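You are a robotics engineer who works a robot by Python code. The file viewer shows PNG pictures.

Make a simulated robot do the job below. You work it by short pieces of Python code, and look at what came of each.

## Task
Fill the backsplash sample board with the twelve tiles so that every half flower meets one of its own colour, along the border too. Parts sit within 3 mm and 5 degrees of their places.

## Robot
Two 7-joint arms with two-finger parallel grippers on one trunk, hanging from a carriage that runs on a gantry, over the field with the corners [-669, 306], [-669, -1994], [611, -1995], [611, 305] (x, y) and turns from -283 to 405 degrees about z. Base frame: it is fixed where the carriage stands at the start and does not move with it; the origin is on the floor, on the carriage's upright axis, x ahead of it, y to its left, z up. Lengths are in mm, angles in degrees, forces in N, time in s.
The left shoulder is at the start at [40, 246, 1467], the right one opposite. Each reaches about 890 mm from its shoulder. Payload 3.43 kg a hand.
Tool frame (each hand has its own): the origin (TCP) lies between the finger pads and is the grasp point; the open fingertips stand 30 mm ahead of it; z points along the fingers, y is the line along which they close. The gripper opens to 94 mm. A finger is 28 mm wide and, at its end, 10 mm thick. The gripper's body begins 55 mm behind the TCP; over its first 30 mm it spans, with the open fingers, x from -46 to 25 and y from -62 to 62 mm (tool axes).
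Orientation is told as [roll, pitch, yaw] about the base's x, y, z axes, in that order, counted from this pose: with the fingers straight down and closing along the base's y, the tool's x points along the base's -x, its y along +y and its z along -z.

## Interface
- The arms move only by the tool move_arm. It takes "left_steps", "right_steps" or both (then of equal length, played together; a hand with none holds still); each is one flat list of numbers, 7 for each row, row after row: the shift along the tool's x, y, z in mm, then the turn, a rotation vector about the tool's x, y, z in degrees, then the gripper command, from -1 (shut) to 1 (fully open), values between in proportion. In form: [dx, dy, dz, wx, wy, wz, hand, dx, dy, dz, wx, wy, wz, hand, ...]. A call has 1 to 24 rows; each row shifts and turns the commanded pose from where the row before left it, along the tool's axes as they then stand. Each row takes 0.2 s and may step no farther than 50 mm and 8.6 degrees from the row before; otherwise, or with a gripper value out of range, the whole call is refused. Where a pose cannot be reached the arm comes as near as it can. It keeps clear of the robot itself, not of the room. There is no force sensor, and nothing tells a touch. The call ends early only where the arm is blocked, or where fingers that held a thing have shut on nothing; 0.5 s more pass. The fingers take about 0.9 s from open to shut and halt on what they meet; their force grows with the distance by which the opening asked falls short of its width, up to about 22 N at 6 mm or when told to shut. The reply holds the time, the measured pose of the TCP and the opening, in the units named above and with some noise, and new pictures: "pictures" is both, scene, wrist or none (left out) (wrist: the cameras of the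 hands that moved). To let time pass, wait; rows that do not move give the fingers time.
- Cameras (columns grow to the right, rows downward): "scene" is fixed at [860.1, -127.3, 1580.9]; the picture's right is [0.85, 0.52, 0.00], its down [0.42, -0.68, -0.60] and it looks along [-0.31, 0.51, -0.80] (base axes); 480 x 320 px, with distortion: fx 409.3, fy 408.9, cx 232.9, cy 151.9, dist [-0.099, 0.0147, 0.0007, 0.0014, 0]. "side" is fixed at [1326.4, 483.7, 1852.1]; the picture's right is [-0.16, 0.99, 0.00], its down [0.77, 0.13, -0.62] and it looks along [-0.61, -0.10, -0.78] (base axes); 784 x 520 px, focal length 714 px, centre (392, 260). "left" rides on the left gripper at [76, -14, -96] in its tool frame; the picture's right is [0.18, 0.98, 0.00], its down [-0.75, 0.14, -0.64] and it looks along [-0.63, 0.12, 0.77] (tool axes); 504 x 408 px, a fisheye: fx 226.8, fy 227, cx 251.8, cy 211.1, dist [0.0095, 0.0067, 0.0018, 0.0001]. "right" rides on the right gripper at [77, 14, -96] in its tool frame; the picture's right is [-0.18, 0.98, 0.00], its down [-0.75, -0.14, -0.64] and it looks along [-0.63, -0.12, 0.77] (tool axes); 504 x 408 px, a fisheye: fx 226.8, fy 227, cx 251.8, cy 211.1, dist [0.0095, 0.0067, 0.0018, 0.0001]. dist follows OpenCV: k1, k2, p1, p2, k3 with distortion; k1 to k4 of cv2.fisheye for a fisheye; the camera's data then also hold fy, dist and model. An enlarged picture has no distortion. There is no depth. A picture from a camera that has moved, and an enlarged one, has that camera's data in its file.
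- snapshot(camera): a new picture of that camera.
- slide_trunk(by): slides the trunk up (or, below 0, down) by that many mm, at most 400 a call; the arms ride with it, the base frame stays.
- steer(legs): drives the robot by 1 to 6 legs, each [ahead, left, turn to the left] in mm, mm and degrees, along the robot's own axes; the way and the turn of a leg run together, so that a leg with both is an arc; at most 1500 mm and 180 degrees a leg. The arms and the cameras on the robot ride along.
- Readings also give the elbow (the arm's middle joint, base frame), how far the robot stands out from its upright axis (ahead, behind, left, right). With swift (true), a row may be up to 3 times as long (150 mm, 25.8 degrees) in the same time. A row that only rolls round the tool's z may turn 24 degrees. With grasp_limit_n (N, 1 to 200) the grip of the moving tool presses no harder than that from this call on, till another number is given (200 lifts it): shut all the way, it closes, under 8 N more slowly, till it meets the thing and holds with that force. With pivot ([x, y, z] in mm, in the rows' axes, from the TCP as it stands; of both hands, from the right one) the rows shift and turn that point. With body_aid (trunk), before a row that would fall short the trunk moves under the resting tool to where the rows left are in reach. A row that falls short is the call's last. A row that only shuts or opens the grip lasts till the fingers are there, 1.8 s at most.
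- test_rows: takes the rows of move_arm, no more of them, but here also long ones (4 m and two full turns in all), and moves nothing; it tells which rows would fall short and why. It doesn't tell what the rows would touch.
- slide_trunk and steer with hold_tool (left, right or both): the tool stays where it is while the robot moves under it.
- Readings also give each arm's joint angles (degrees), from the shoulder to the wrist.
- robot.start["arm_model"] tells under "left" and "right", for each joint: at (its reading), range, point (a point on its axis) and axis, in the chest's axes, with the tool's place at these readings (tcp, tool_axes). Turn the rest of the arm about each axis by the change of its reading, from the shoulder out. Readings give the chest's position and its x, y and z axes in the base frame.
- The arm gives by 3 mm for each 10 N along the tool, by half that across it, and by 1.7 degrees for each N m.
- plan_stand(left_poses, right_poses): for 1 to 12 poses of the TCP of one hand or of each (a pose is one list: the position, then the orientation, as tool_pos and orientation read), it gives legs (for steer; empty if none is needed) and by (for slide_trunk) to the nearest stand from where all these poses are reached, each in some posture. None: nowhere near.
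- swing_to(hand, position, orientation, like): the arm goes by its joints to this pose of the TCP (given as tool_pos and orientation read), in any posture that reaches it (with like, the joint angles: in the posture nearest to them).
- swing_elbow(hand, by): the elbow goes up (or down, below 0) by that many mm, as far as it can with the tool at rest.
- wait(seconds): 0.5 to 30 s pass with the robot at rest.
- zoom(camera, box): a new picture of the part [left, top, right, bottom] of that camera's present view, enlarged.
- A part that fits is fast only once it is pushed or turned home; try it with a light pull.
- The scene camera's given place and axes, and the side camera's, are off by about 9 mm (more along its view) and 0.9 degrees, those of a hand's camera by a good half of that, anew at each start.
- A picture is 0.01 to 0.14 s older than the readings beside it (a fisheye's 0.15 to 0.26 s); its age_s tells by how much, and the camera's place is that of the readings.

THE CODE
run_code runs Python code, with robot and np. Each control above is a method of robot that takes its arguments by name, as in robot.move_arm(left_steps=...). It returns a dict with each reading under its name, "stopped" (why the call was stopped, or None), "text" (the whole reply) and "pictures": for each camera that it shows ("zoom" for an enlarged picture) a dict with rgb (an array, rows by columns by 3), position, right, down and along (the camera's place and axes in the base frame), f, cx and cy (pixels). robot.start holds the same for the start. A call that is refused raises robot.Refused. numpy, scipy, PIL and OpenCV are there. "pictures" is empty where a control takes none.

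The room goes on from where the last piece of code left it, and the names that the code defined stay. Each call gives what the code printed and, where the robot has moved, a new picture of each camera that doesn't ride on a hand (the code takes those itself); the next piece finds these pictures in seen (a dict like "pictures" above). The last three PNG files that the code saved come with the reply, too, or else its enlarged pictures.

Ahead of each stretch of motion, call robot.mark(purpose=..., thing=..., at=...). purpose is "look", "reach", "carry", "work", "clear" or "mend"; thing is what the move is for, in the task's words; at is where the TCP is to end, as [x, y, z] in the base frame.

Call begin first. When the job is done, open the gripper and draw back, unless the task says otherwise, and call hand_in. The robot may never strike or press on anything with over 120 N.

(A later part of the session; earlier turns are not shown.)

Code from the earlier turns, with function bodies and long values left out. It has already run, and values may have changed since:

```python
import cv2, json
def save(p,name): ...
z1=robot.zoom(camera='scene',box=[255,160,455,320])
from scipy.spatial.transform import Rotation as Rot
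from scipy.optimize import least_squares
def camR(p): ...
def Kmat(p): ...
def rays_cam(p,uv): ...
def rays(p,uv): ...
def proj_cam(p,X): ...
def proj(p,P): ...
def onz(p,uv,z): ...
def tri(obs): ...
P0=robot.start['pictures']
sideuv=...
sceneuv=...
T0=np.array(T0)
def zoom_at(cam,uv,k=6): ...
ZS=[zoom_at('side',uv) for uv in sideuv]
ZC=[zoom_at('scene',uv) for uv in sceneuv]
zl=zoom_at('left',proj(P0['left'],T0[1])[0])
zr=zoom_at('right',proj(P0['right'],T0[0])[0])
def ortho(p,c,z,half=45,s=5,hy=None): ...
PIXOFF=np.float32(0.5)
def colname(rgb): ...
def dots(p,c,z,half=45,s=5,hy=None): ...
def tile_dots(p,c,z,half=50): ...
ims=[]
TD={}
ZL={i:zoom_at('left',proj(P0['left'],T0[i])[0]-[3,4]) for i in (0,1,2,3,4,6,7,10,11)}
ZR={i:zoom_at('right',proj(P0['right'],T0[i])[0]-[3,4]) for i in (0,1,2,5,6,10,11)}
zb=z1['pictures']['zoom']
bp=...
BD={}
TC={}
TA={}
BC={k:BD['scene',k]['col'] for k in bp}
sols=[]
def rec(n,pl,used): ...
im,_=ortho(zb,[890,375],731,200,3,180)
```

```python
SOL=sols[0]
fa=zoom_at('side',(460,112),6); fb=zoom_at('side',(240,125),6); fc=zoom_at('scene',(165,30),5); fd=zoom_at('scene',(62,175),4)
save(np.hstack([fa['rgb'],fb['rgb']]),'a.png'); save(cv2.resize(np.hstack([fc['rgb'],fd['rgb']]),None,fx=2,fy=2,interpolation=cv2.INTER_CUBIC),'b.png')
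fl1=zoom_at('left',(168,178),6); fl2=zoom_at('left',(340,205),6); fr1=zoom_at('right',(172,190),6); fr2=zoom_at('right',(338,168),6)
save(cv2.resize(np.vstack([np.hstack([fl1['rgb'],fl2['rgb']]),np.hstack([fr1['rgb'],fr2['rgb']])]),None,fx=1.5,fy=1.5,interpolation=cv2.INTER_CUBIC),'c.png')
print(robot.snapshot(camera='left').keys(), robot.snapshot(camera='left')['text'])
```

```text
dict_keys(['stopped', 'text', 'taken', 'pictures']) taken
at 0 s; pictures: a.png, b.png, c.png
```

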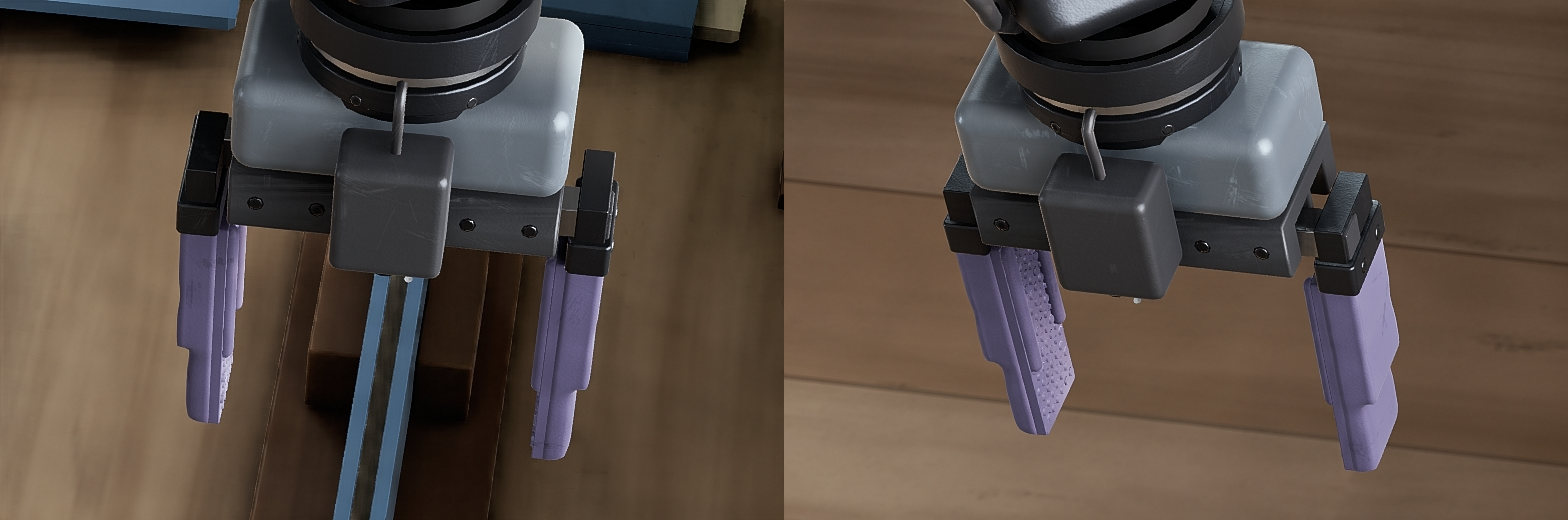

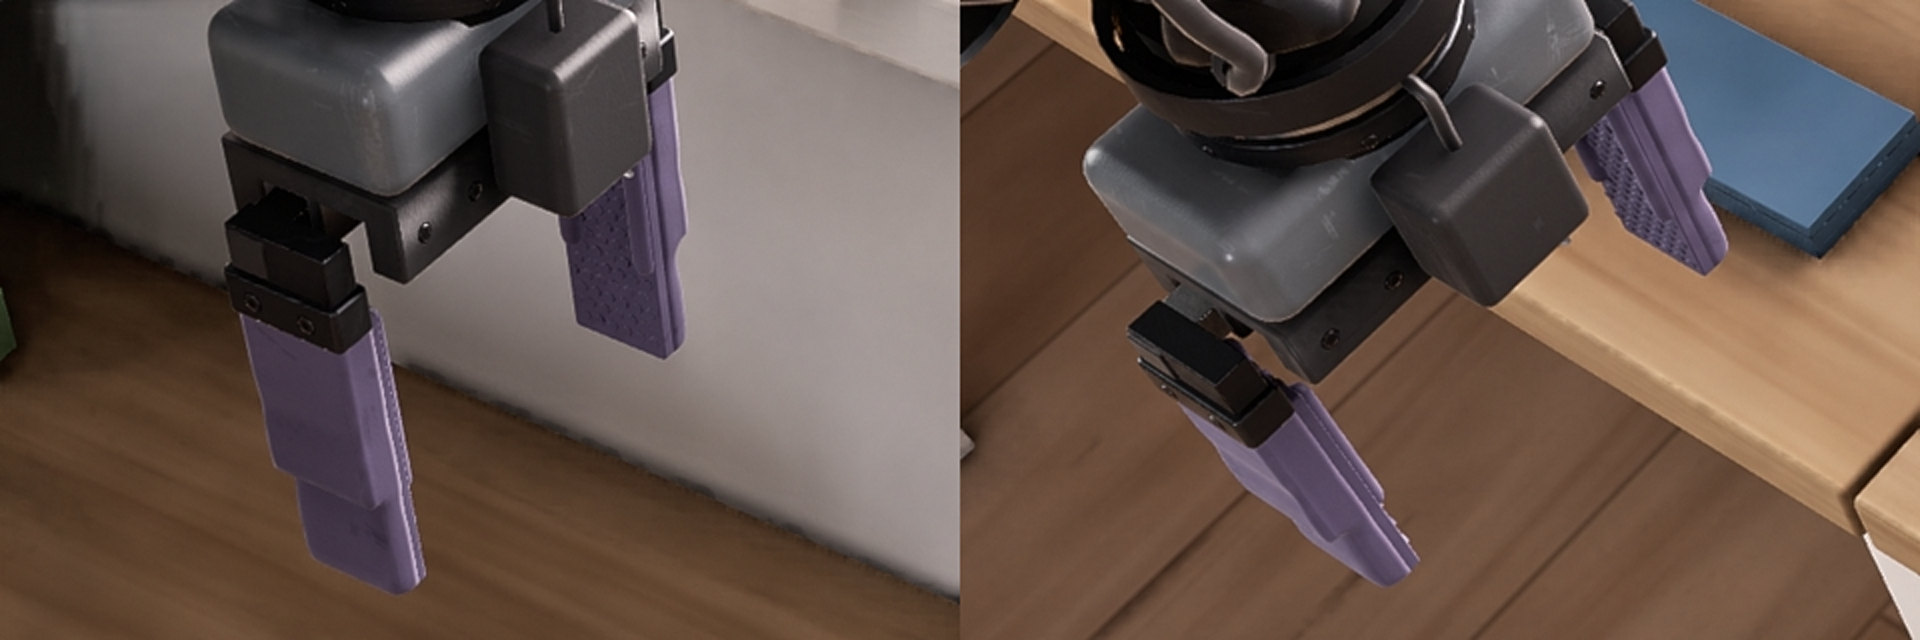

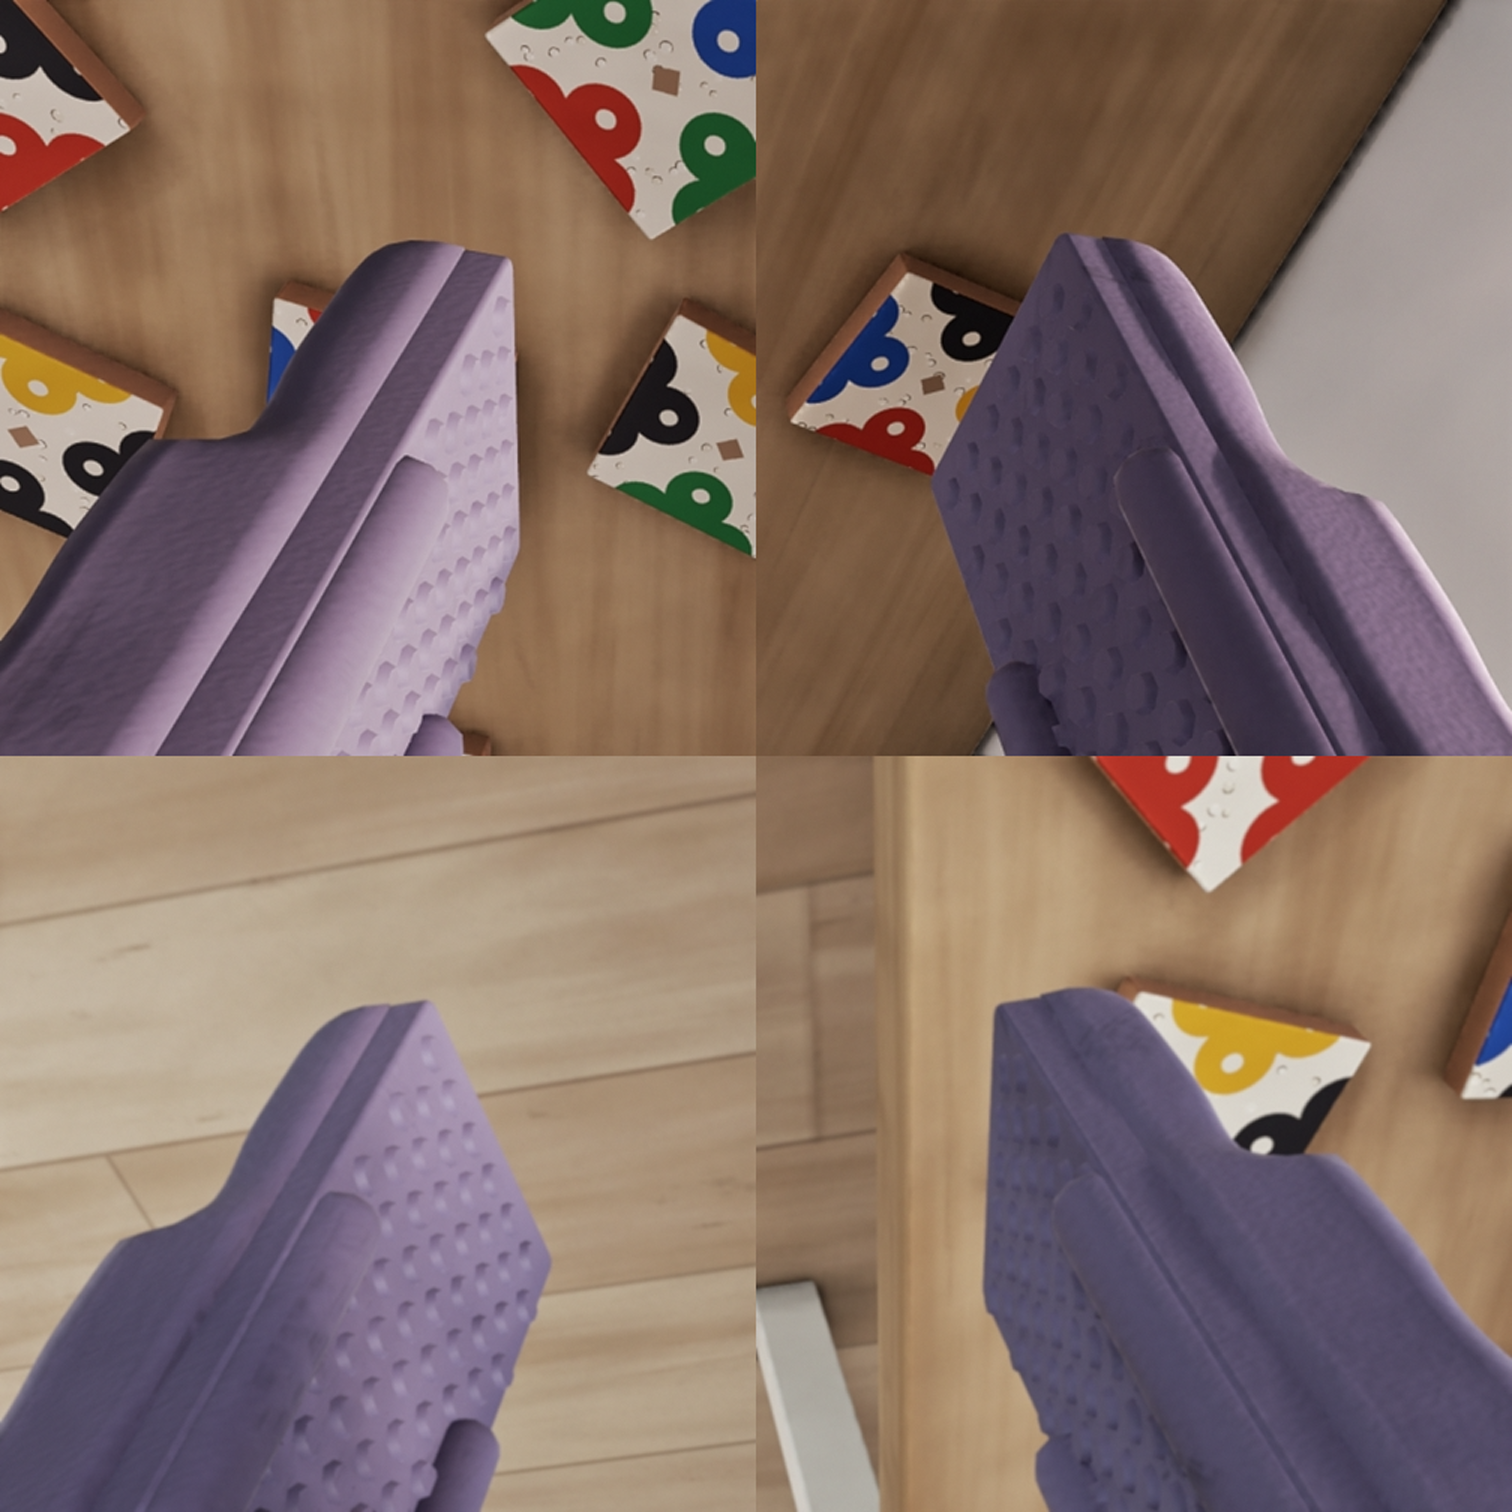

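```python
R0=np.diag([-1.,1,-1])
def toolR(o): return Rot.from_euler('xyz',o,degrees=True).as_matrix()@R0
S=robot.start
HP={h:(np.array(S[h+'_tool_pos'],float),toolR(S[h+'_orientation'])) for h in ('left','right')}
for h in HP:
    t,Rr=HP[h];print(h,Rr.T@(P0[h]['position']-t)); print(np.round(camR(P0[h])@Rr,4).tolist())
fing=[('left','left',fl1,(512/1.5,257/1.5),1,-1),('left','left',fl1,(520/1.5,548/1.5),-1,-1),('left','left',fl2,(308/1.5,233/1.5),1,1),('left','left',fl2,(176/1.5,485/1.5),-1,1),
('right','right',fr1,(431/1.5,243/1.5),1,-1),('right','right',fr1,(552/1.5,507/1.5),-1,-1),('right','right',fr2,(240/1.5,248/1.5),1,1),('right','right',fr2,(227/1.5,534/1.5),-1,1),
('side','left',fa,(219,423),-1,-1),('side','left',fa,(531,458),-1,1),('side','right',fb,(263,435),-1,-1),('side','right',fb,(291,378),1,-1),('side','right',fb,(559,469),-1,1),
('scene','left',fc,(333,179.5),-1,1),('scene','left',fc,(288.5,161),1,1),('scene','left',fc,(213.5,288.5),-1,-1),('scene','right',fd,(372.5,138),-1,1),('scene','right',fd,(230,282.5),-1,-1)]
cams=['side','scene','left','right']
def bdot(k,pitch,e):
    s,n=k
    return {'W':(-2*pitch-e,(n-1)*pitch),'E':(2*pitch+e,(n-1)*pitch),'S':((n-1.5)*pitch,-1.5*pitch-e),'N':((n-1.5)*pitch,1.5*pitch+e)}[s]
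def rot2(a): a=np.radians(a);return np.array([[np.cos(a),-np.sin(a)],[np.sin(a),np.cos(a)]])
def perp(ray,d):
    a=np.cross(ray,[0,1.,0]);a/=np.linalg.norm(a);b=np.cross(ray,a);return np.array([a@d,b@d])
TOBS=[]
for (cam,i),D in TD.items():
    if len(D)<4: continue
    c=np.mean([d['X'] for d in D],axis=0)
    for d in D: TOBS.append((cam,i,int(round((np.degrees(np.arctan2(*(d['X']-c)[1::-1]))-TA[i])/90))%4,d['ray']))
def unpack(x):
    C={c:(P0[c]['position']+x[6*n:6*n+3],Rot.from_rotvec(np.radians(x[6*n+3:6*n+6])).as_matrix()@camR(P0[c])) for n,c in enumerate(cams)}
    return C,x[24:60].reshape(12,3),x[60:]
def res(x,split=False):
    C,T,(zt,rd,bx,by,ba,zb_,pitch,e,w,g)=unpack(x);r1=[];r2=[];r3=[]
    for cam,i,j,ray in TOBS:
        X=np.r_[T[i,:2]+rot2(T[i,2]+90*j)@[rd,0],zt];r1.append(perp(ray,C[cam][1]@(X-C[cam][0])))
    for (cam,k),d in BD.items():
        X=np.r_[[bx,by]+rot2(ba)@bdot(k,pitch,e),zb_];r2.append(perp(d['ray'],C[cam][1]@(X-C[cam][0])))
    for cam,h,p,uv,sx,sy in fing:
        X=HP[h][0]+HP[h][1]@[sx*w,sy*g,30];r3.append(perp(rays_cam(p,uv)[0],C[cam][1]@(X-C[cam][0])))
    if split: return np.array(r1),np.array(r2),np.array(r3)
    pr=x[:24]/np.array([6,6,6,.55,.55,.55]*2+[3,3,3,.3,.3,.3]*2)
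    return np.r_[np.ravel(r1)/.08,np.ravel(r2)/.08,np.ravel(r3)/.4,pr,(w-14)/1,(g-47)/.7]
x0=np.r_[np.zeros(24),np.c_[T0[:,:2],[TA[i] for i in range(12)]].ravel(),725,17,898,345,-.5,735,60,13,14,47]
o=least_squares(res,x0);xb=o.x;sd=np.sqrt(np.diag(np.linalg.inv(o.jac.T@o.jac)))
C,T,rest=unpack(xb);print(xb[:24].reshape(4,6));print(T);print(rest,sd[60:]);r1,r2,r3=res(xb,True);print(r1.std(),r2.std());print(r3.T)
```

```text
left [ 77.92 -13.46 -95.  ]
[[0.183, 0.9831, 0.0003], [-0.7535, 0.1405, -0.6422], [-0.6314, 0.1173, 0.7665]]
right [ 76.13  14.43 -96.46]
[[-0.1837, 0.983, -0.0017], [-0.7544, -0.1421, -0.6409], [-0.6302, -0.1164, 0.7677]]
[[ -0.99  -0.08   1.21  -0.45   0.36  -0.03]
 [ -0.95  -8.32  -0.18   0.32   0.27   0.42]
 [ -0.02  -3.95 -10.19   0.06   0.08   0.2 ]
 [  2.52   0.4   -2.73  -0.06   0.2    0.55]]
[[426.22 197.31  38.47]
 [396.65 354.54  41.24]
 [386.03 467.95  21.38]
 [323.15 608.07  15.63]
 [521.01 195.91 -22.41]
 [500.15 286.25  -9.53]
 [490.72 374.03 -22.96]
 [499.62 610.75 -13.95]
 [680.3  201.7   -4.75]
 [641.05 278.35  -2.77]
 [662.39 422.25  31.06]
 [626.91 541.62  17.02]]
[719.23  17.22 896.28 331.91  -0.05 742.27  59.99  12.83  13.7   47.9 ] [0.22 0.01 0.31 0.33 0.03 0.22 0.04 0.04 0.12 0.11]
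0.035944134099259804 0.0354968141973514
[[-0.1  -0.11  0.08 -0.04  0.14  0.13  0.23  0.12  0.06 -0.3   0.08  0.28 -0.49  0.14  0.01  0.17  0.05  0.1 ]
 [-0.07 -0.12  0.29  0.41 -0.23 -0.08 -0.11 -0.48 -0.55 -0.09 -0.16  0.41 -0.24 -0.16 -0.29  0.04 -0.13  0.93]]
at 0 s; pictures: none, as the robot has not moved
```

```python
CF={c:C[c] for c in cams}
def fix(p,cam):
    q=dict(p);q['position']=CF[cam][0];q['right'],q['down'],q['along']=CF[cam][1];return q
def planeview(p,O,U,V,ur,vr,s=12):
    us=ur[0]+(np.arange(int((ur[1]-ur[0])*s))+.5)/s; vs=vr[1]-(np.arange(int((vr[1]-vr[0])*s))+.5)/s
    A,B=np.meshgrid(us,vs);X=np.array(O)+A.reshape(-1,1)*np.array(U)+B.reshape(-1,1)*np.array(V)
    uv=proj(p,X).astype(np.float32)-PIXOFF
    return cv2.remap(p['rgb'],uv[:,0].reshape(A.shape),uv[:,1].reshape(A.shape),cv2.INTER_CUBIC)
def ticks(im,ur,vr,s,du=5,dv=2):
    im=im.copy()
    for v in range(int(np.ceil(vr[0]/dv))*dv,int(vr[1])+1,dv):
        y=int((vr[1]-v)*s);cv2.line(im,(0,y),(8,y),(0,255,255),1);cv2.putText(im,str(v),(10,y+4),0,.35,(0,255,255),1)
        for u in range(int(np.ceil(ur[0]/du))*du,int(ur[1])+1,du): cv2.circle(im,(int((u-ur[0])*s),y),1,(0,255,255),-1)
    for u in range(int(np.ceil(ur[0]/du))*du,int(ur[1])+1,du):
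        cv2.putText(im,str(u),(int((u-ur[0])*s)-8,im.shape[0]-3),0,.35,(0,255,0),1)
    return im
zt=rest[0];zB=rest[5];bx,by,ba=rest[2:5]
def face(p,i,j,h=28):
    n=np.r_[rot2(T[i,2]+90*j)@[1,0],0];u=np.cross([0,0,1],n)
    return ticks(planeview(p,np.r_[T[i,:2],zt]+n*h,u,[0,0,1],(-35,35),(-18,6)),(-35,35),(-18,6),12)
def top(p,i):
    n=np.r_[rot2(T[i,2])@[1,0],0];u=np.cross([0,0,1],n)
    return ticks(planeview(p,np.r_[T[i,:2],zt],n,u,(-35,35),(-35,35)),(-35,35),(-35,35),12,4,4)
save(np.vstack([np.hstack([top(fix(ZS[8],'side'),8),top(fix(ZC[10],'scene'),10)]),np.hstack([face(fix(ZS[8],'side'),8,0),face(fix(ZC[10],'scene'),10,3)])]),'a.png')
pw=fix(zoom_at('side',proj(fix(P0['side'],'side'),[bx-90,by-30,zB])[0]),'side'); pn=fix(zoom_at('scene',proj(fix(P0['scene'],'scene'),[bx-60,by+60,zB])[0]),'scene')
save(cv2.resize(pw['rgb'],None,fx=2,fy=2,interpolation=cv2.INTER_CUBIC),'b.png');save(cv2.resize(pn['rgb'],None,fx=3,fy=3,interpolation=cv2.INTER_CUBIC),'c.png')
```

```text
at 0 s; pictures: a.png, b.png, c.png
```

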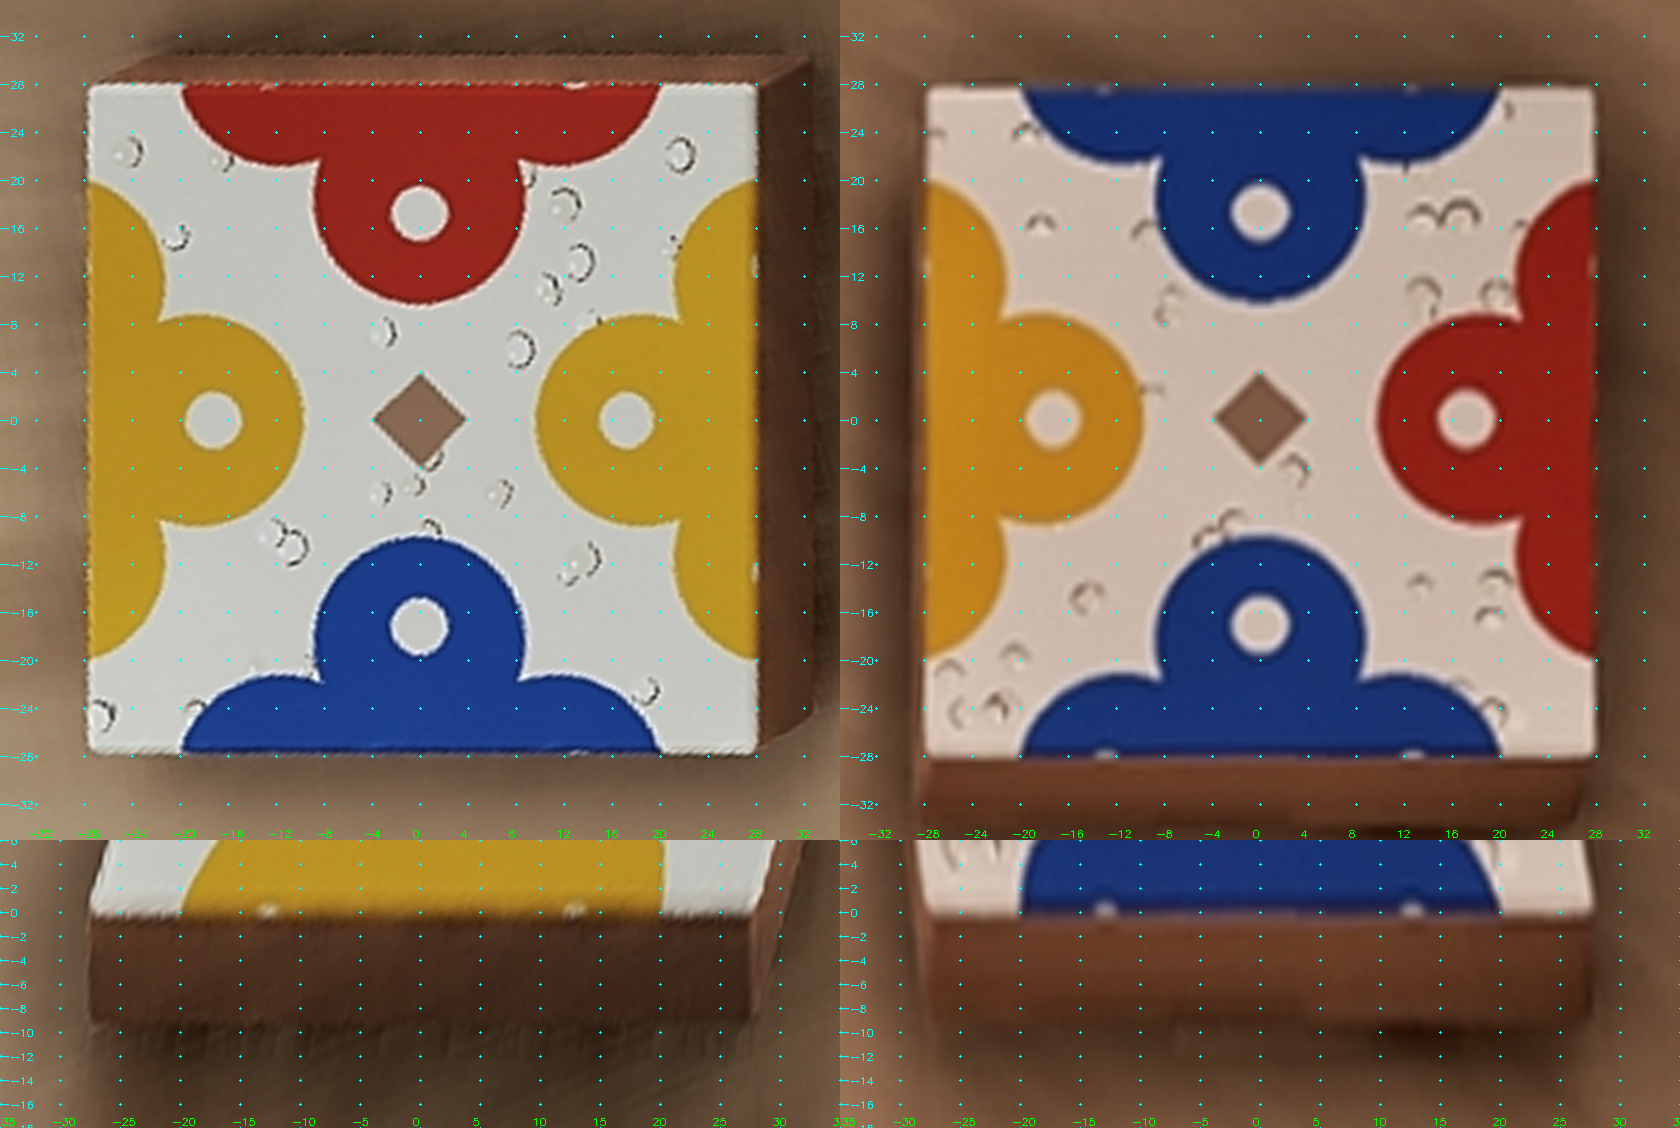

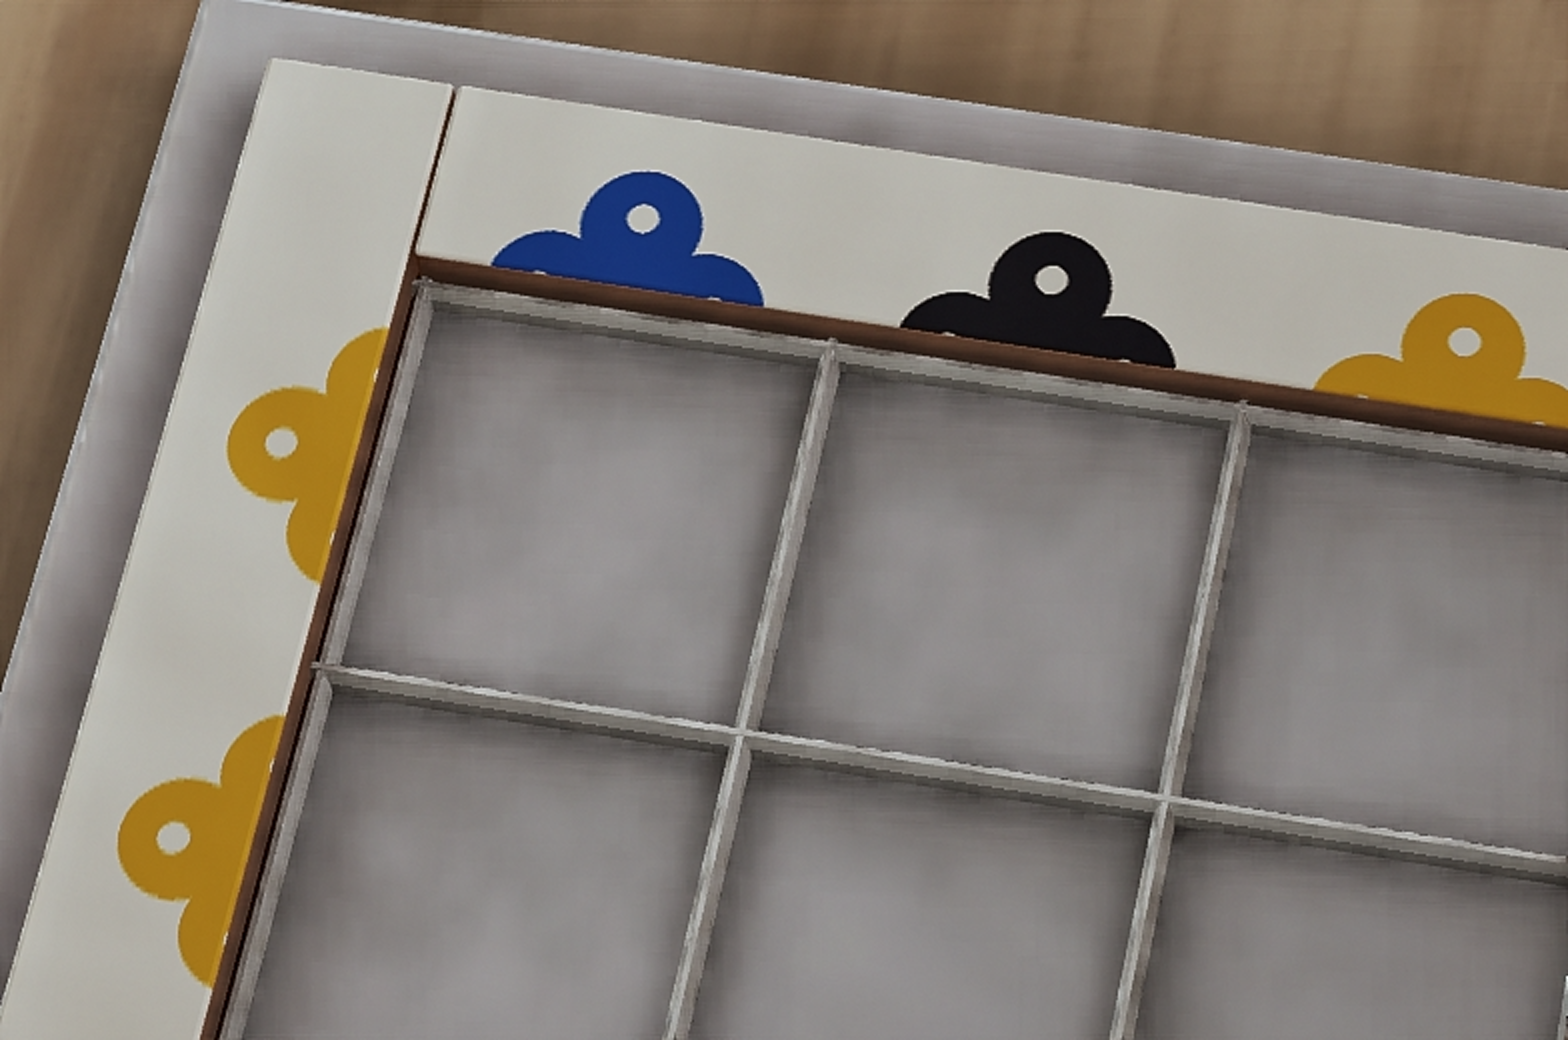

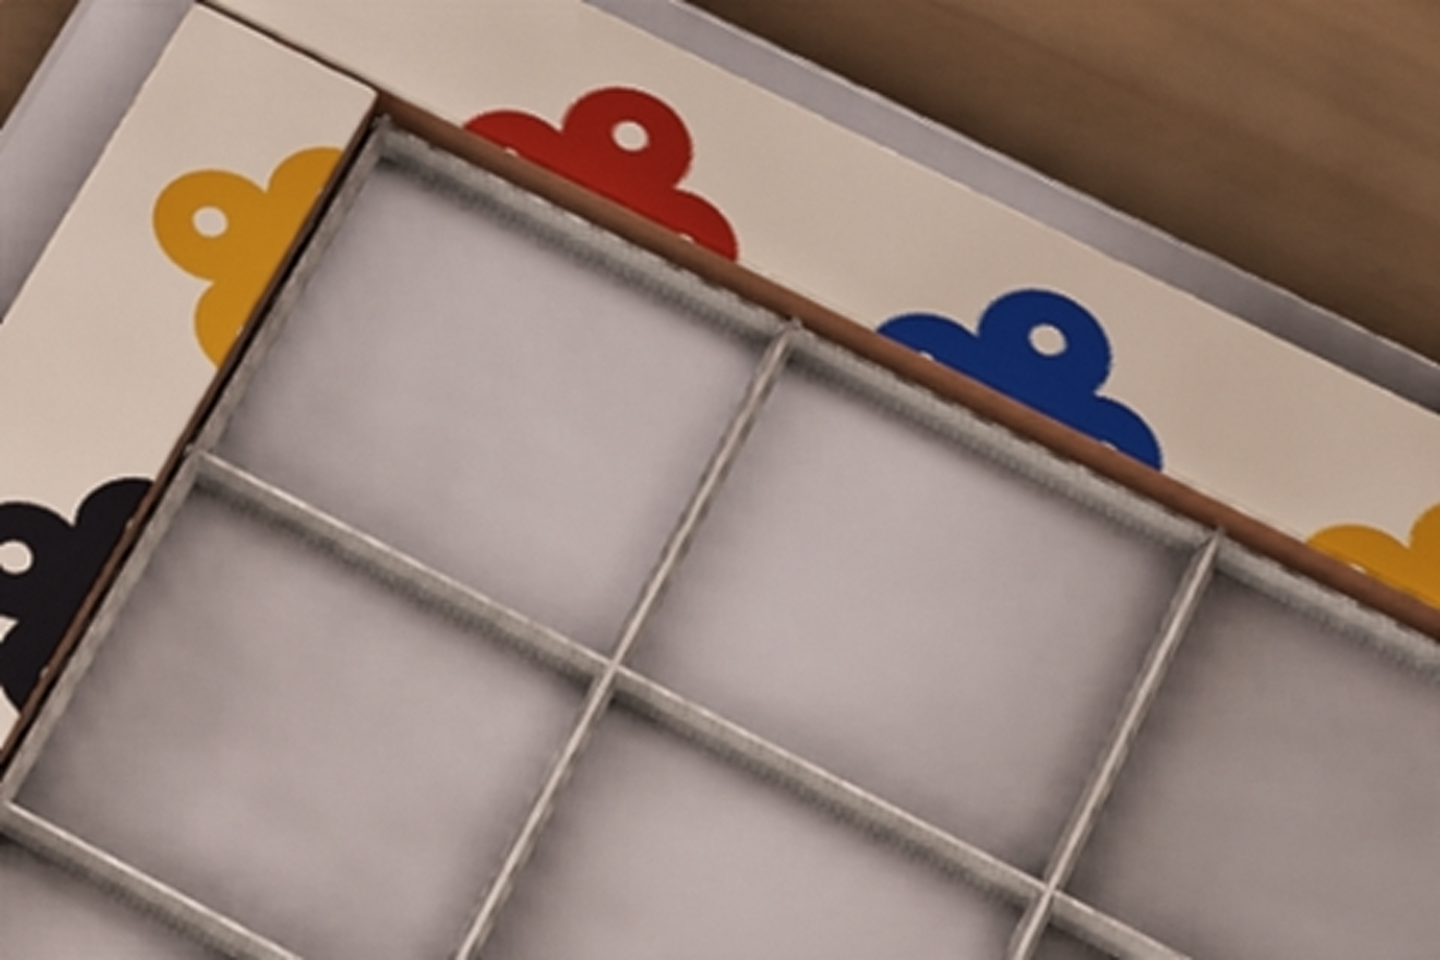

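```python
O=np.array([bx,by,zB])
X,e=tri([(pw,(1164/2,799/2)),(pn,(612/3,666/3))]);print('ridge',X-O,e)
def onplane(p,uv,n,d):
    r=rays(p,uv);o=np.array(p['position']);n=np.array(n,float);return o+r*((d-o@n)/(r@n))[:,None]
print('floor corner',tri([(pw,(1176/2,826/2)),(pn,(616/3,697/3))])[0]-O)
print('floor by rib',onplane(pw,(960/2,790/2),[1,0,0],bx-60+1.2)-O, onplane(pn,(830/3,812/3),[0,1,0],by+30-1.2)-O)
print('border inner edge',onz(pw,(830/2,315/2),zB)-O,onz(pn,(800/3,293/3),zB)-O)
sd_,sc_,lf_=fix(P0['side'],'side'),fix(P0['scene'],'scene'),fix(P0['left'],'left')
print('wall base',onz(sc_,[(231,68),(350,125),(476,176)],710))
print('table end',onz(sc_,[(476,176),(437,298)],710))
print('table front',onz(sc_,[(114,200),(300,320)],710))
for z in (800,850,900,950,1000): print(z,'side sill edge',onz(sd_,[(568,100),(565,300),(562,500)],z)[:,:2].ravel(),'scene',onz(sc_,[(260,22),(400,78),(470,106)],z)[:,:2].ravel())
a=robot.zoom(camera='scene',box=[190,0,480,193])['pictures']['zoom'];save(cv2.resize(a['rgb'],None,fx=2.5,fy=2.5,interpolation=cv2.INTER_CUBIC),'a.png');za=fix(a,'scene')
save(cv2.resize(P0['side']['rgb'],None,fx=2,fy=2,interpolation=cv2.INTER_CUBIC),'b.png');save(cv2.resize(P0['left']['rgb'],None,fx=3,fy=3,interpolation=cv2.INTER_CUBIC),'c.png')
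```

```text
ridge [-60.1   29.9   -5.16] [np.float64(0.12866460293905463), np.float64(0.12866460293905663)]
floor corner [-58.84  31.02 -12.67]
floor by rib [[-58.8    1.08 -10.  ]] [[-27.99  28.8  -10.88]]
border inner edge [[-122.25  -30.15    0.  ]] [[-60.81  92.12   0.  ]]
wall base [[ 338.05  687.81  710.  ]
 [ 746.03  666.74  710.  ]
 [1099.25  683.98  710.  ]]
table end [[1099.25  683.98  710.  ]
 [1097.68  312.94  710.  ]]
table front [[347.35 132.31 710.  ]
 [862.79 119.87 710.  ]]
800 side sill edge [-37.67 660.89 533.93 662.73 903.53 663.92] scene [ 354.33  833.87  812.71  823.58 1011.14  824.64]
850 side sill edge [ 27.03 652.48 571.51 654.23 923.56 655.36] scene [ 386.66  771.78  815.68  762.15 1001.41  763.14]
900 side sill edge [ 91.74 644.06 609.08 645.73 943.58 646.81] scene [419.   709.69 818.66 700.72 991.67 701.64]
950 side sill edge [156.44 635.65 646.65 637.23 963.61 638.25] scene [451.33 647.6  821.63 639.28 981.94 640.14]
1000 side sill edge [221.15 627.23 684.22 628.72 983.64 629.69] scene [483.66 585.51 824.61 577.85 972.21 578.64]
at 0 s; pictures: a.png, b.png, c.png
```

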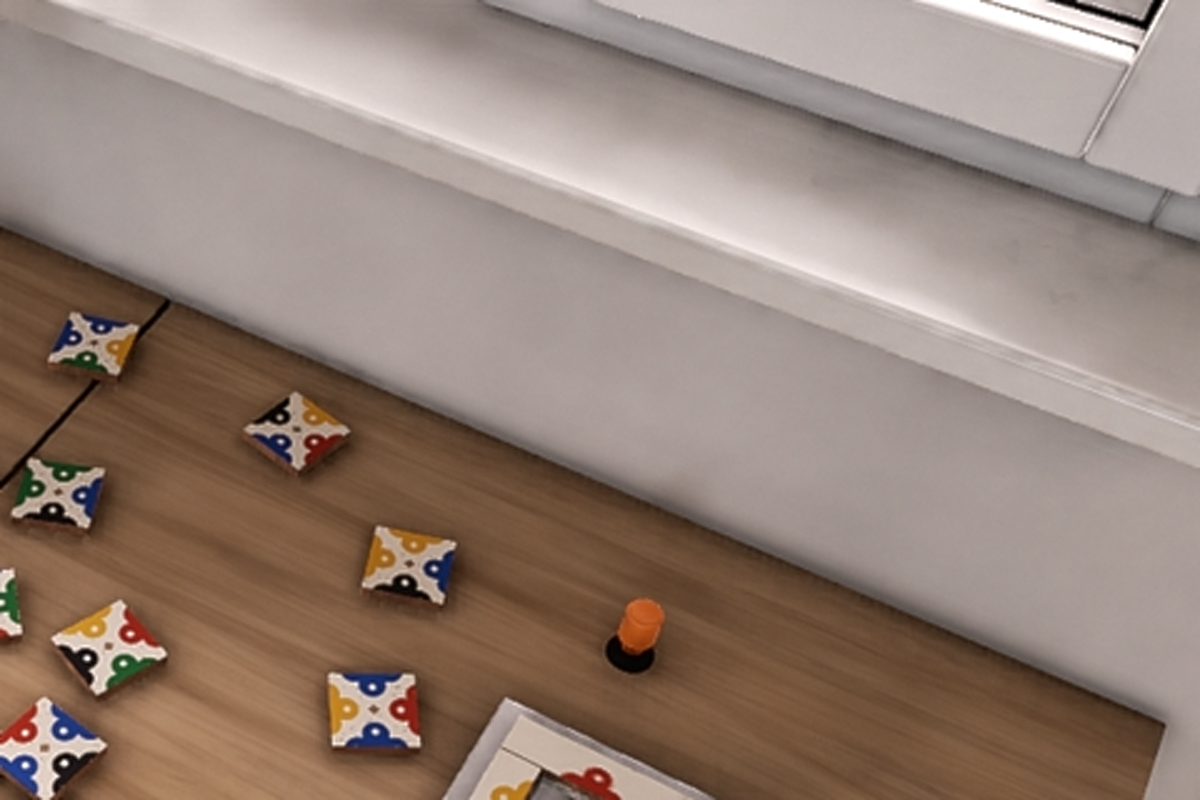

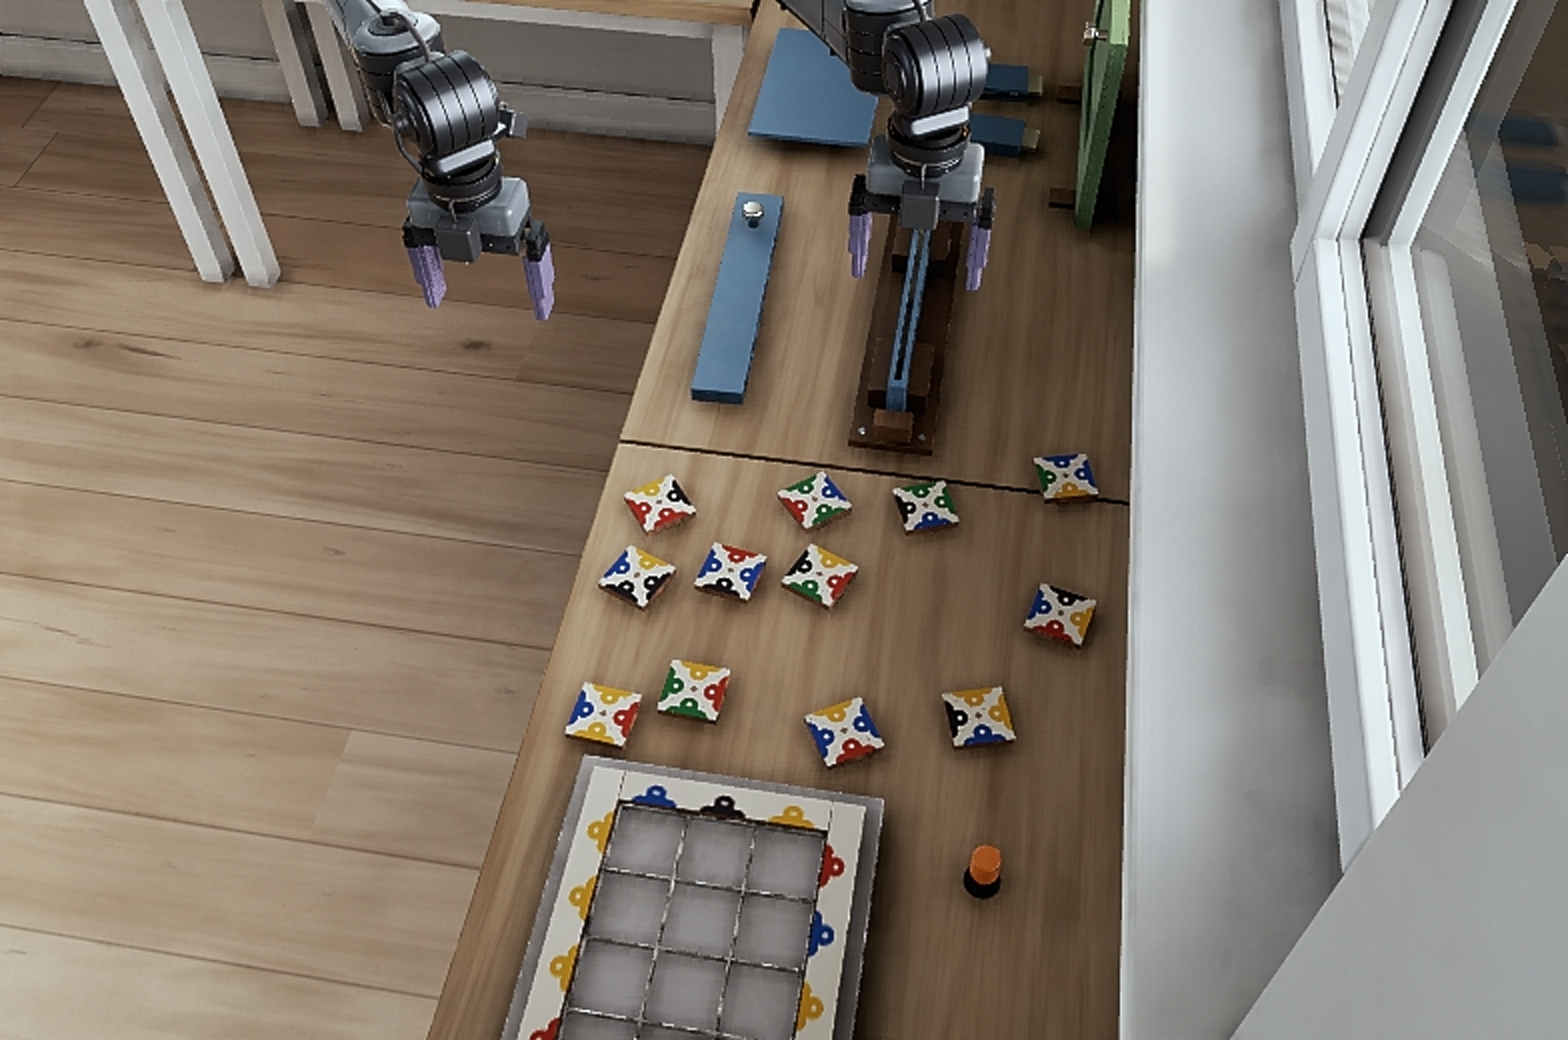

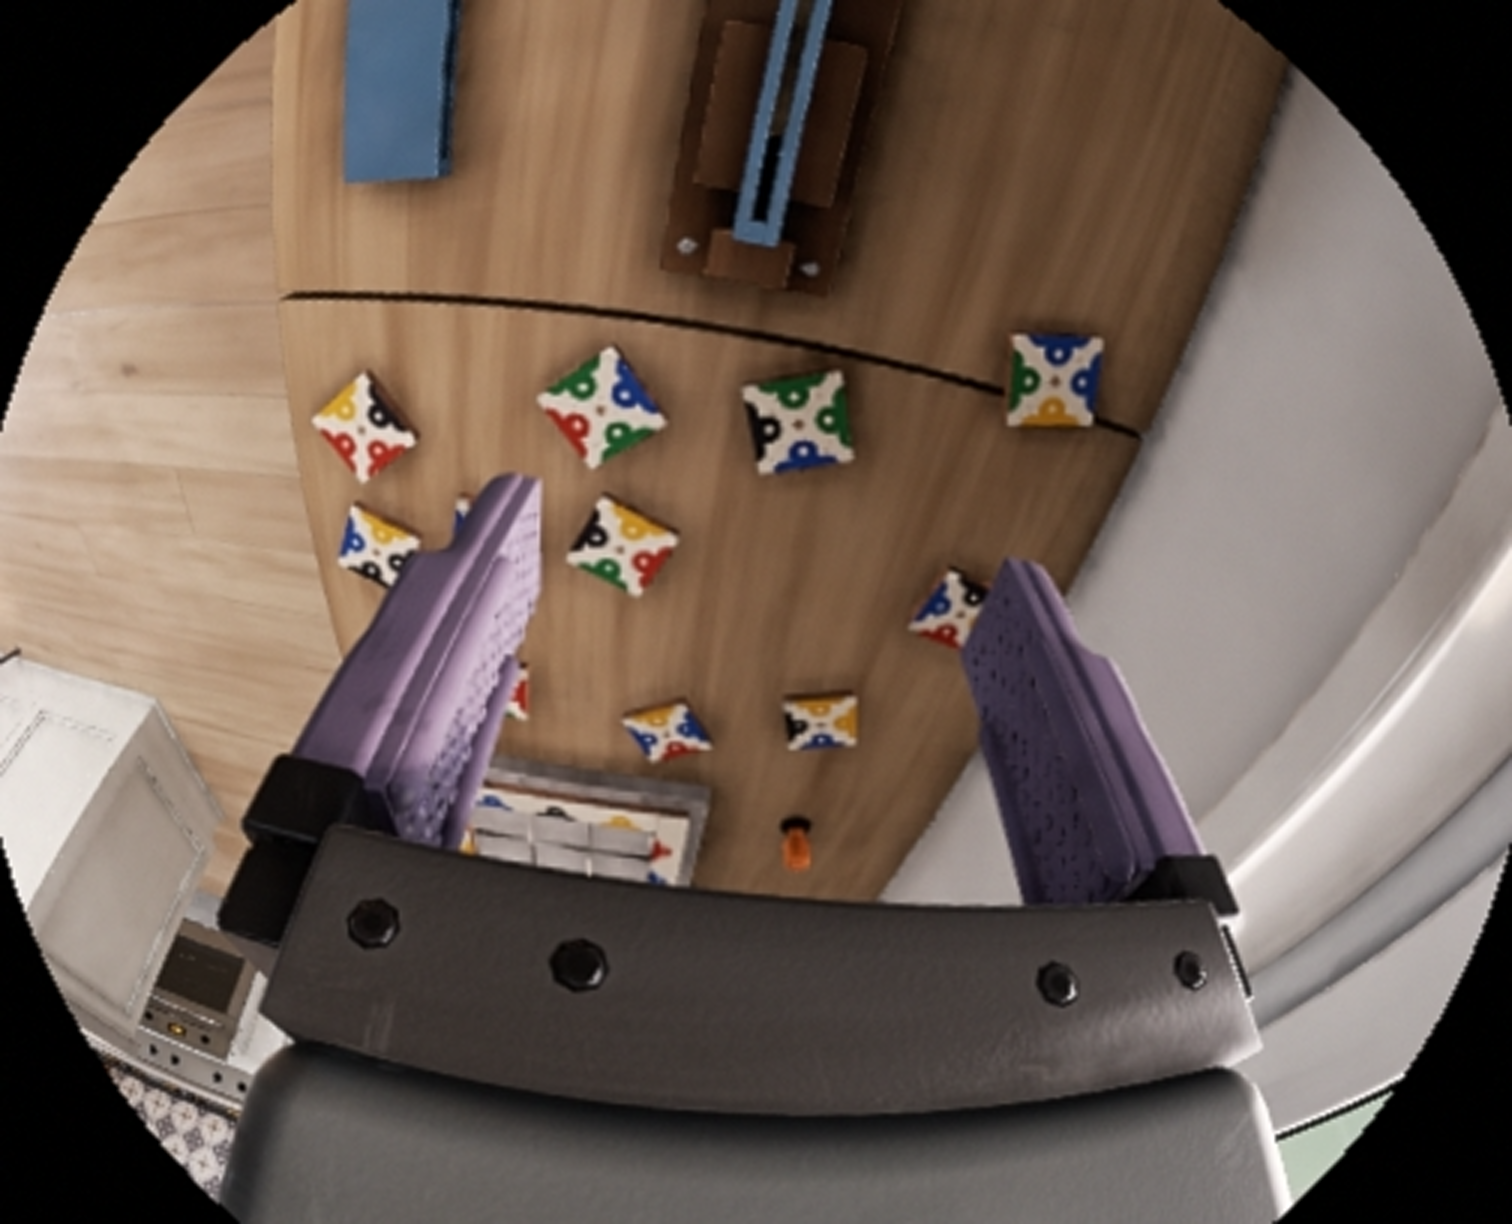

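```python
for y in (635,645,655):
    print(y,'scene lower',onplane(za,np.array([(100,58),(600,243),(1150,448)])/2.5,[0,1,0],y)[:,2],'upper',onplane(za,np.array([(200,52),(600,196),(1150,395)])/2.5,[0,1,0],y)[:,2],
      'left lower',onplane(lf_,np.array([(1400,565),(1300,712),(1220,800)])/3,[0,1,0],y)[:,[0,2]].ravel(),'upper',onplane(lf_,np.array([(1450,630),(1300,790)])/3,[0,1,0],y)[:,2])
for z in (890,910,930): print(z,onz(sd_,np.array([(1138,100),(1132,300),(1129,500),(1125,700),(1120,1000)])/2,z)[:,:2].ravel())
print('rack',onz(sd_,np.array([(850,440),(932,452),(890,390)])/2,722), tri([(sd_,(898/2,385/2)),(sc_,(162,96))]))
print('lifter',tri([(sd_,(986/2,858/2)),(sc_,(351,147))]))
ps=fix(zoom_at('scene',proj(sc_,[bx-130,by-120,zB])[0]),'scene')
a=ticks(planeview(ps,O,[1,0,0],[0,1,0],(-175,-105),(-150,-100)),(-175,-105),(-150,-100),12)
b=ticks(planeview(ps,O+[0,-120,0],[1,0,0],[0,0,1],(-175,-105),(-40,10)),(-175,-105),(-40,10),12)
save(np.hstack([a,b]),'a.png')
AM=S['arm_model']
def fk(h,q):
    m=AM[h];Rm=np.eye(3);t=np.zeros(3);pts=[];axs=[]
    for a0,p,ax,a in zip(m['at'],m['point'],m['axis'],q):
        p=np.array(p);ax=np.array(ax)/np.linalg.norm(ax);pts.append(Rm@p+t);axs.append(Rm@ax)
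        Rj=Rot.from_rotvec(ax*np.radians(a-a0)).as_matrix();t=Rm@(p-Rj@p)+t;Rm=Rm@Rj
    return Rm@m['tcp']+t,Rm@np.array(m['tool_axes']).T,np.array(pts),np.array(axs)
def cell(r,c): return np.array([bx,by])+rot2(ba)@[(c-1.5)*60,(r-1)*60]
DEST={v[0]:(k,v[1]) for k,v in SOL.items()}
def wrap(a): return (a+180)%360-180
TURN={i:wrap(DEST[i][1]*90+ba-T[i,2]) for i in range(12)}
print({i:(DEST[i][0],round(TURN[i],1)) for i in range(12)})
poses=[[323,603,745,0,-9,105],[500,606,745,0,-9,76],[426,197,745,0,0,38],[680,202,745,0,0,85],[986,392,773,0,0,0],[990,332,773,0,-9,180],[986,272,773,0,0,90]]
print(robot.plan_stand(left_poses=poses)['text']);print(robot.plan_stand(right_poses=poses)['text'])
```

```text
635 scene lower [950.26 952.53 953.61] upper [981.91 983.64 985.01] left lower [283.93 951.32 348.23 954.1  400.05 953.13] upper [980.66 976.36]
645 scene lower [942.08 944.37 945.47] upper [974.14 975.89 977.28] left lower [285.82 945.29 353.07 948.19 407.27 947.18] upper [975.97 971.47]
655 scene lower [933.9  936.22 937.33] upper [966.37 968.14 969.55] left lower [287.72 939.25 357.9  942.28 414.48 941.22] upper [971.28 966.58]
890 [-99.9  645.72 234.95 643.82 493.45 644.93 699.42 645.04 940.02 645.84]
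910 [-70.31 642.36 257.59 640.49 510.72 641.58 712.42 641.69 948.02 642.47]
930 [-40.72 638.99 280.23 637.17 528.   638.23 725.41 638.34 956.02 639.1 ]
rack [[312.29 379.57 722.  ]
 [315.29 467.24 722.  ]
 [232.47 412.78 722.  ]] (array([283.2 , 424.05, 783.77]), [np.float64(0.3567404763268427), np.float64(0.3567404763267243)])
lifter (array([782.91, 557.35, 754.24]), [np.float64(0.8271286025522141), np.float64(0.8271286025523504)])
{0: ((2, 3), np.float64(-38.5)), 1: ((1, 1), np.float64(48.7)), 2: ((2, 1), np.float64(68.6)), 3: ((0, 2), np.float64(-105.7)), 4: ((1, 0), np.float64(112.4)), 5: ((0, 3), np.float64(99.5)), 6: ((2, 0), np.float64(22.9)), 7: ((1, 3), np.float64(103.9)), 8: ((0, 0), np.float64(-85.3)), 9: ((0, 1), np.float64(92.7)), 10: ((1, 2), np.float64(148.9)), 11: ((2, 2), np.float64(-107.1))}
legs: [[525.0, 0.0, 0.0]]
by: -200.0
legs: [[375.0, 305.5, 0.0], [0.0, 0.0, 60.0]]
by: -200.0
at 0 s; pictures: scene, side, a.png
```

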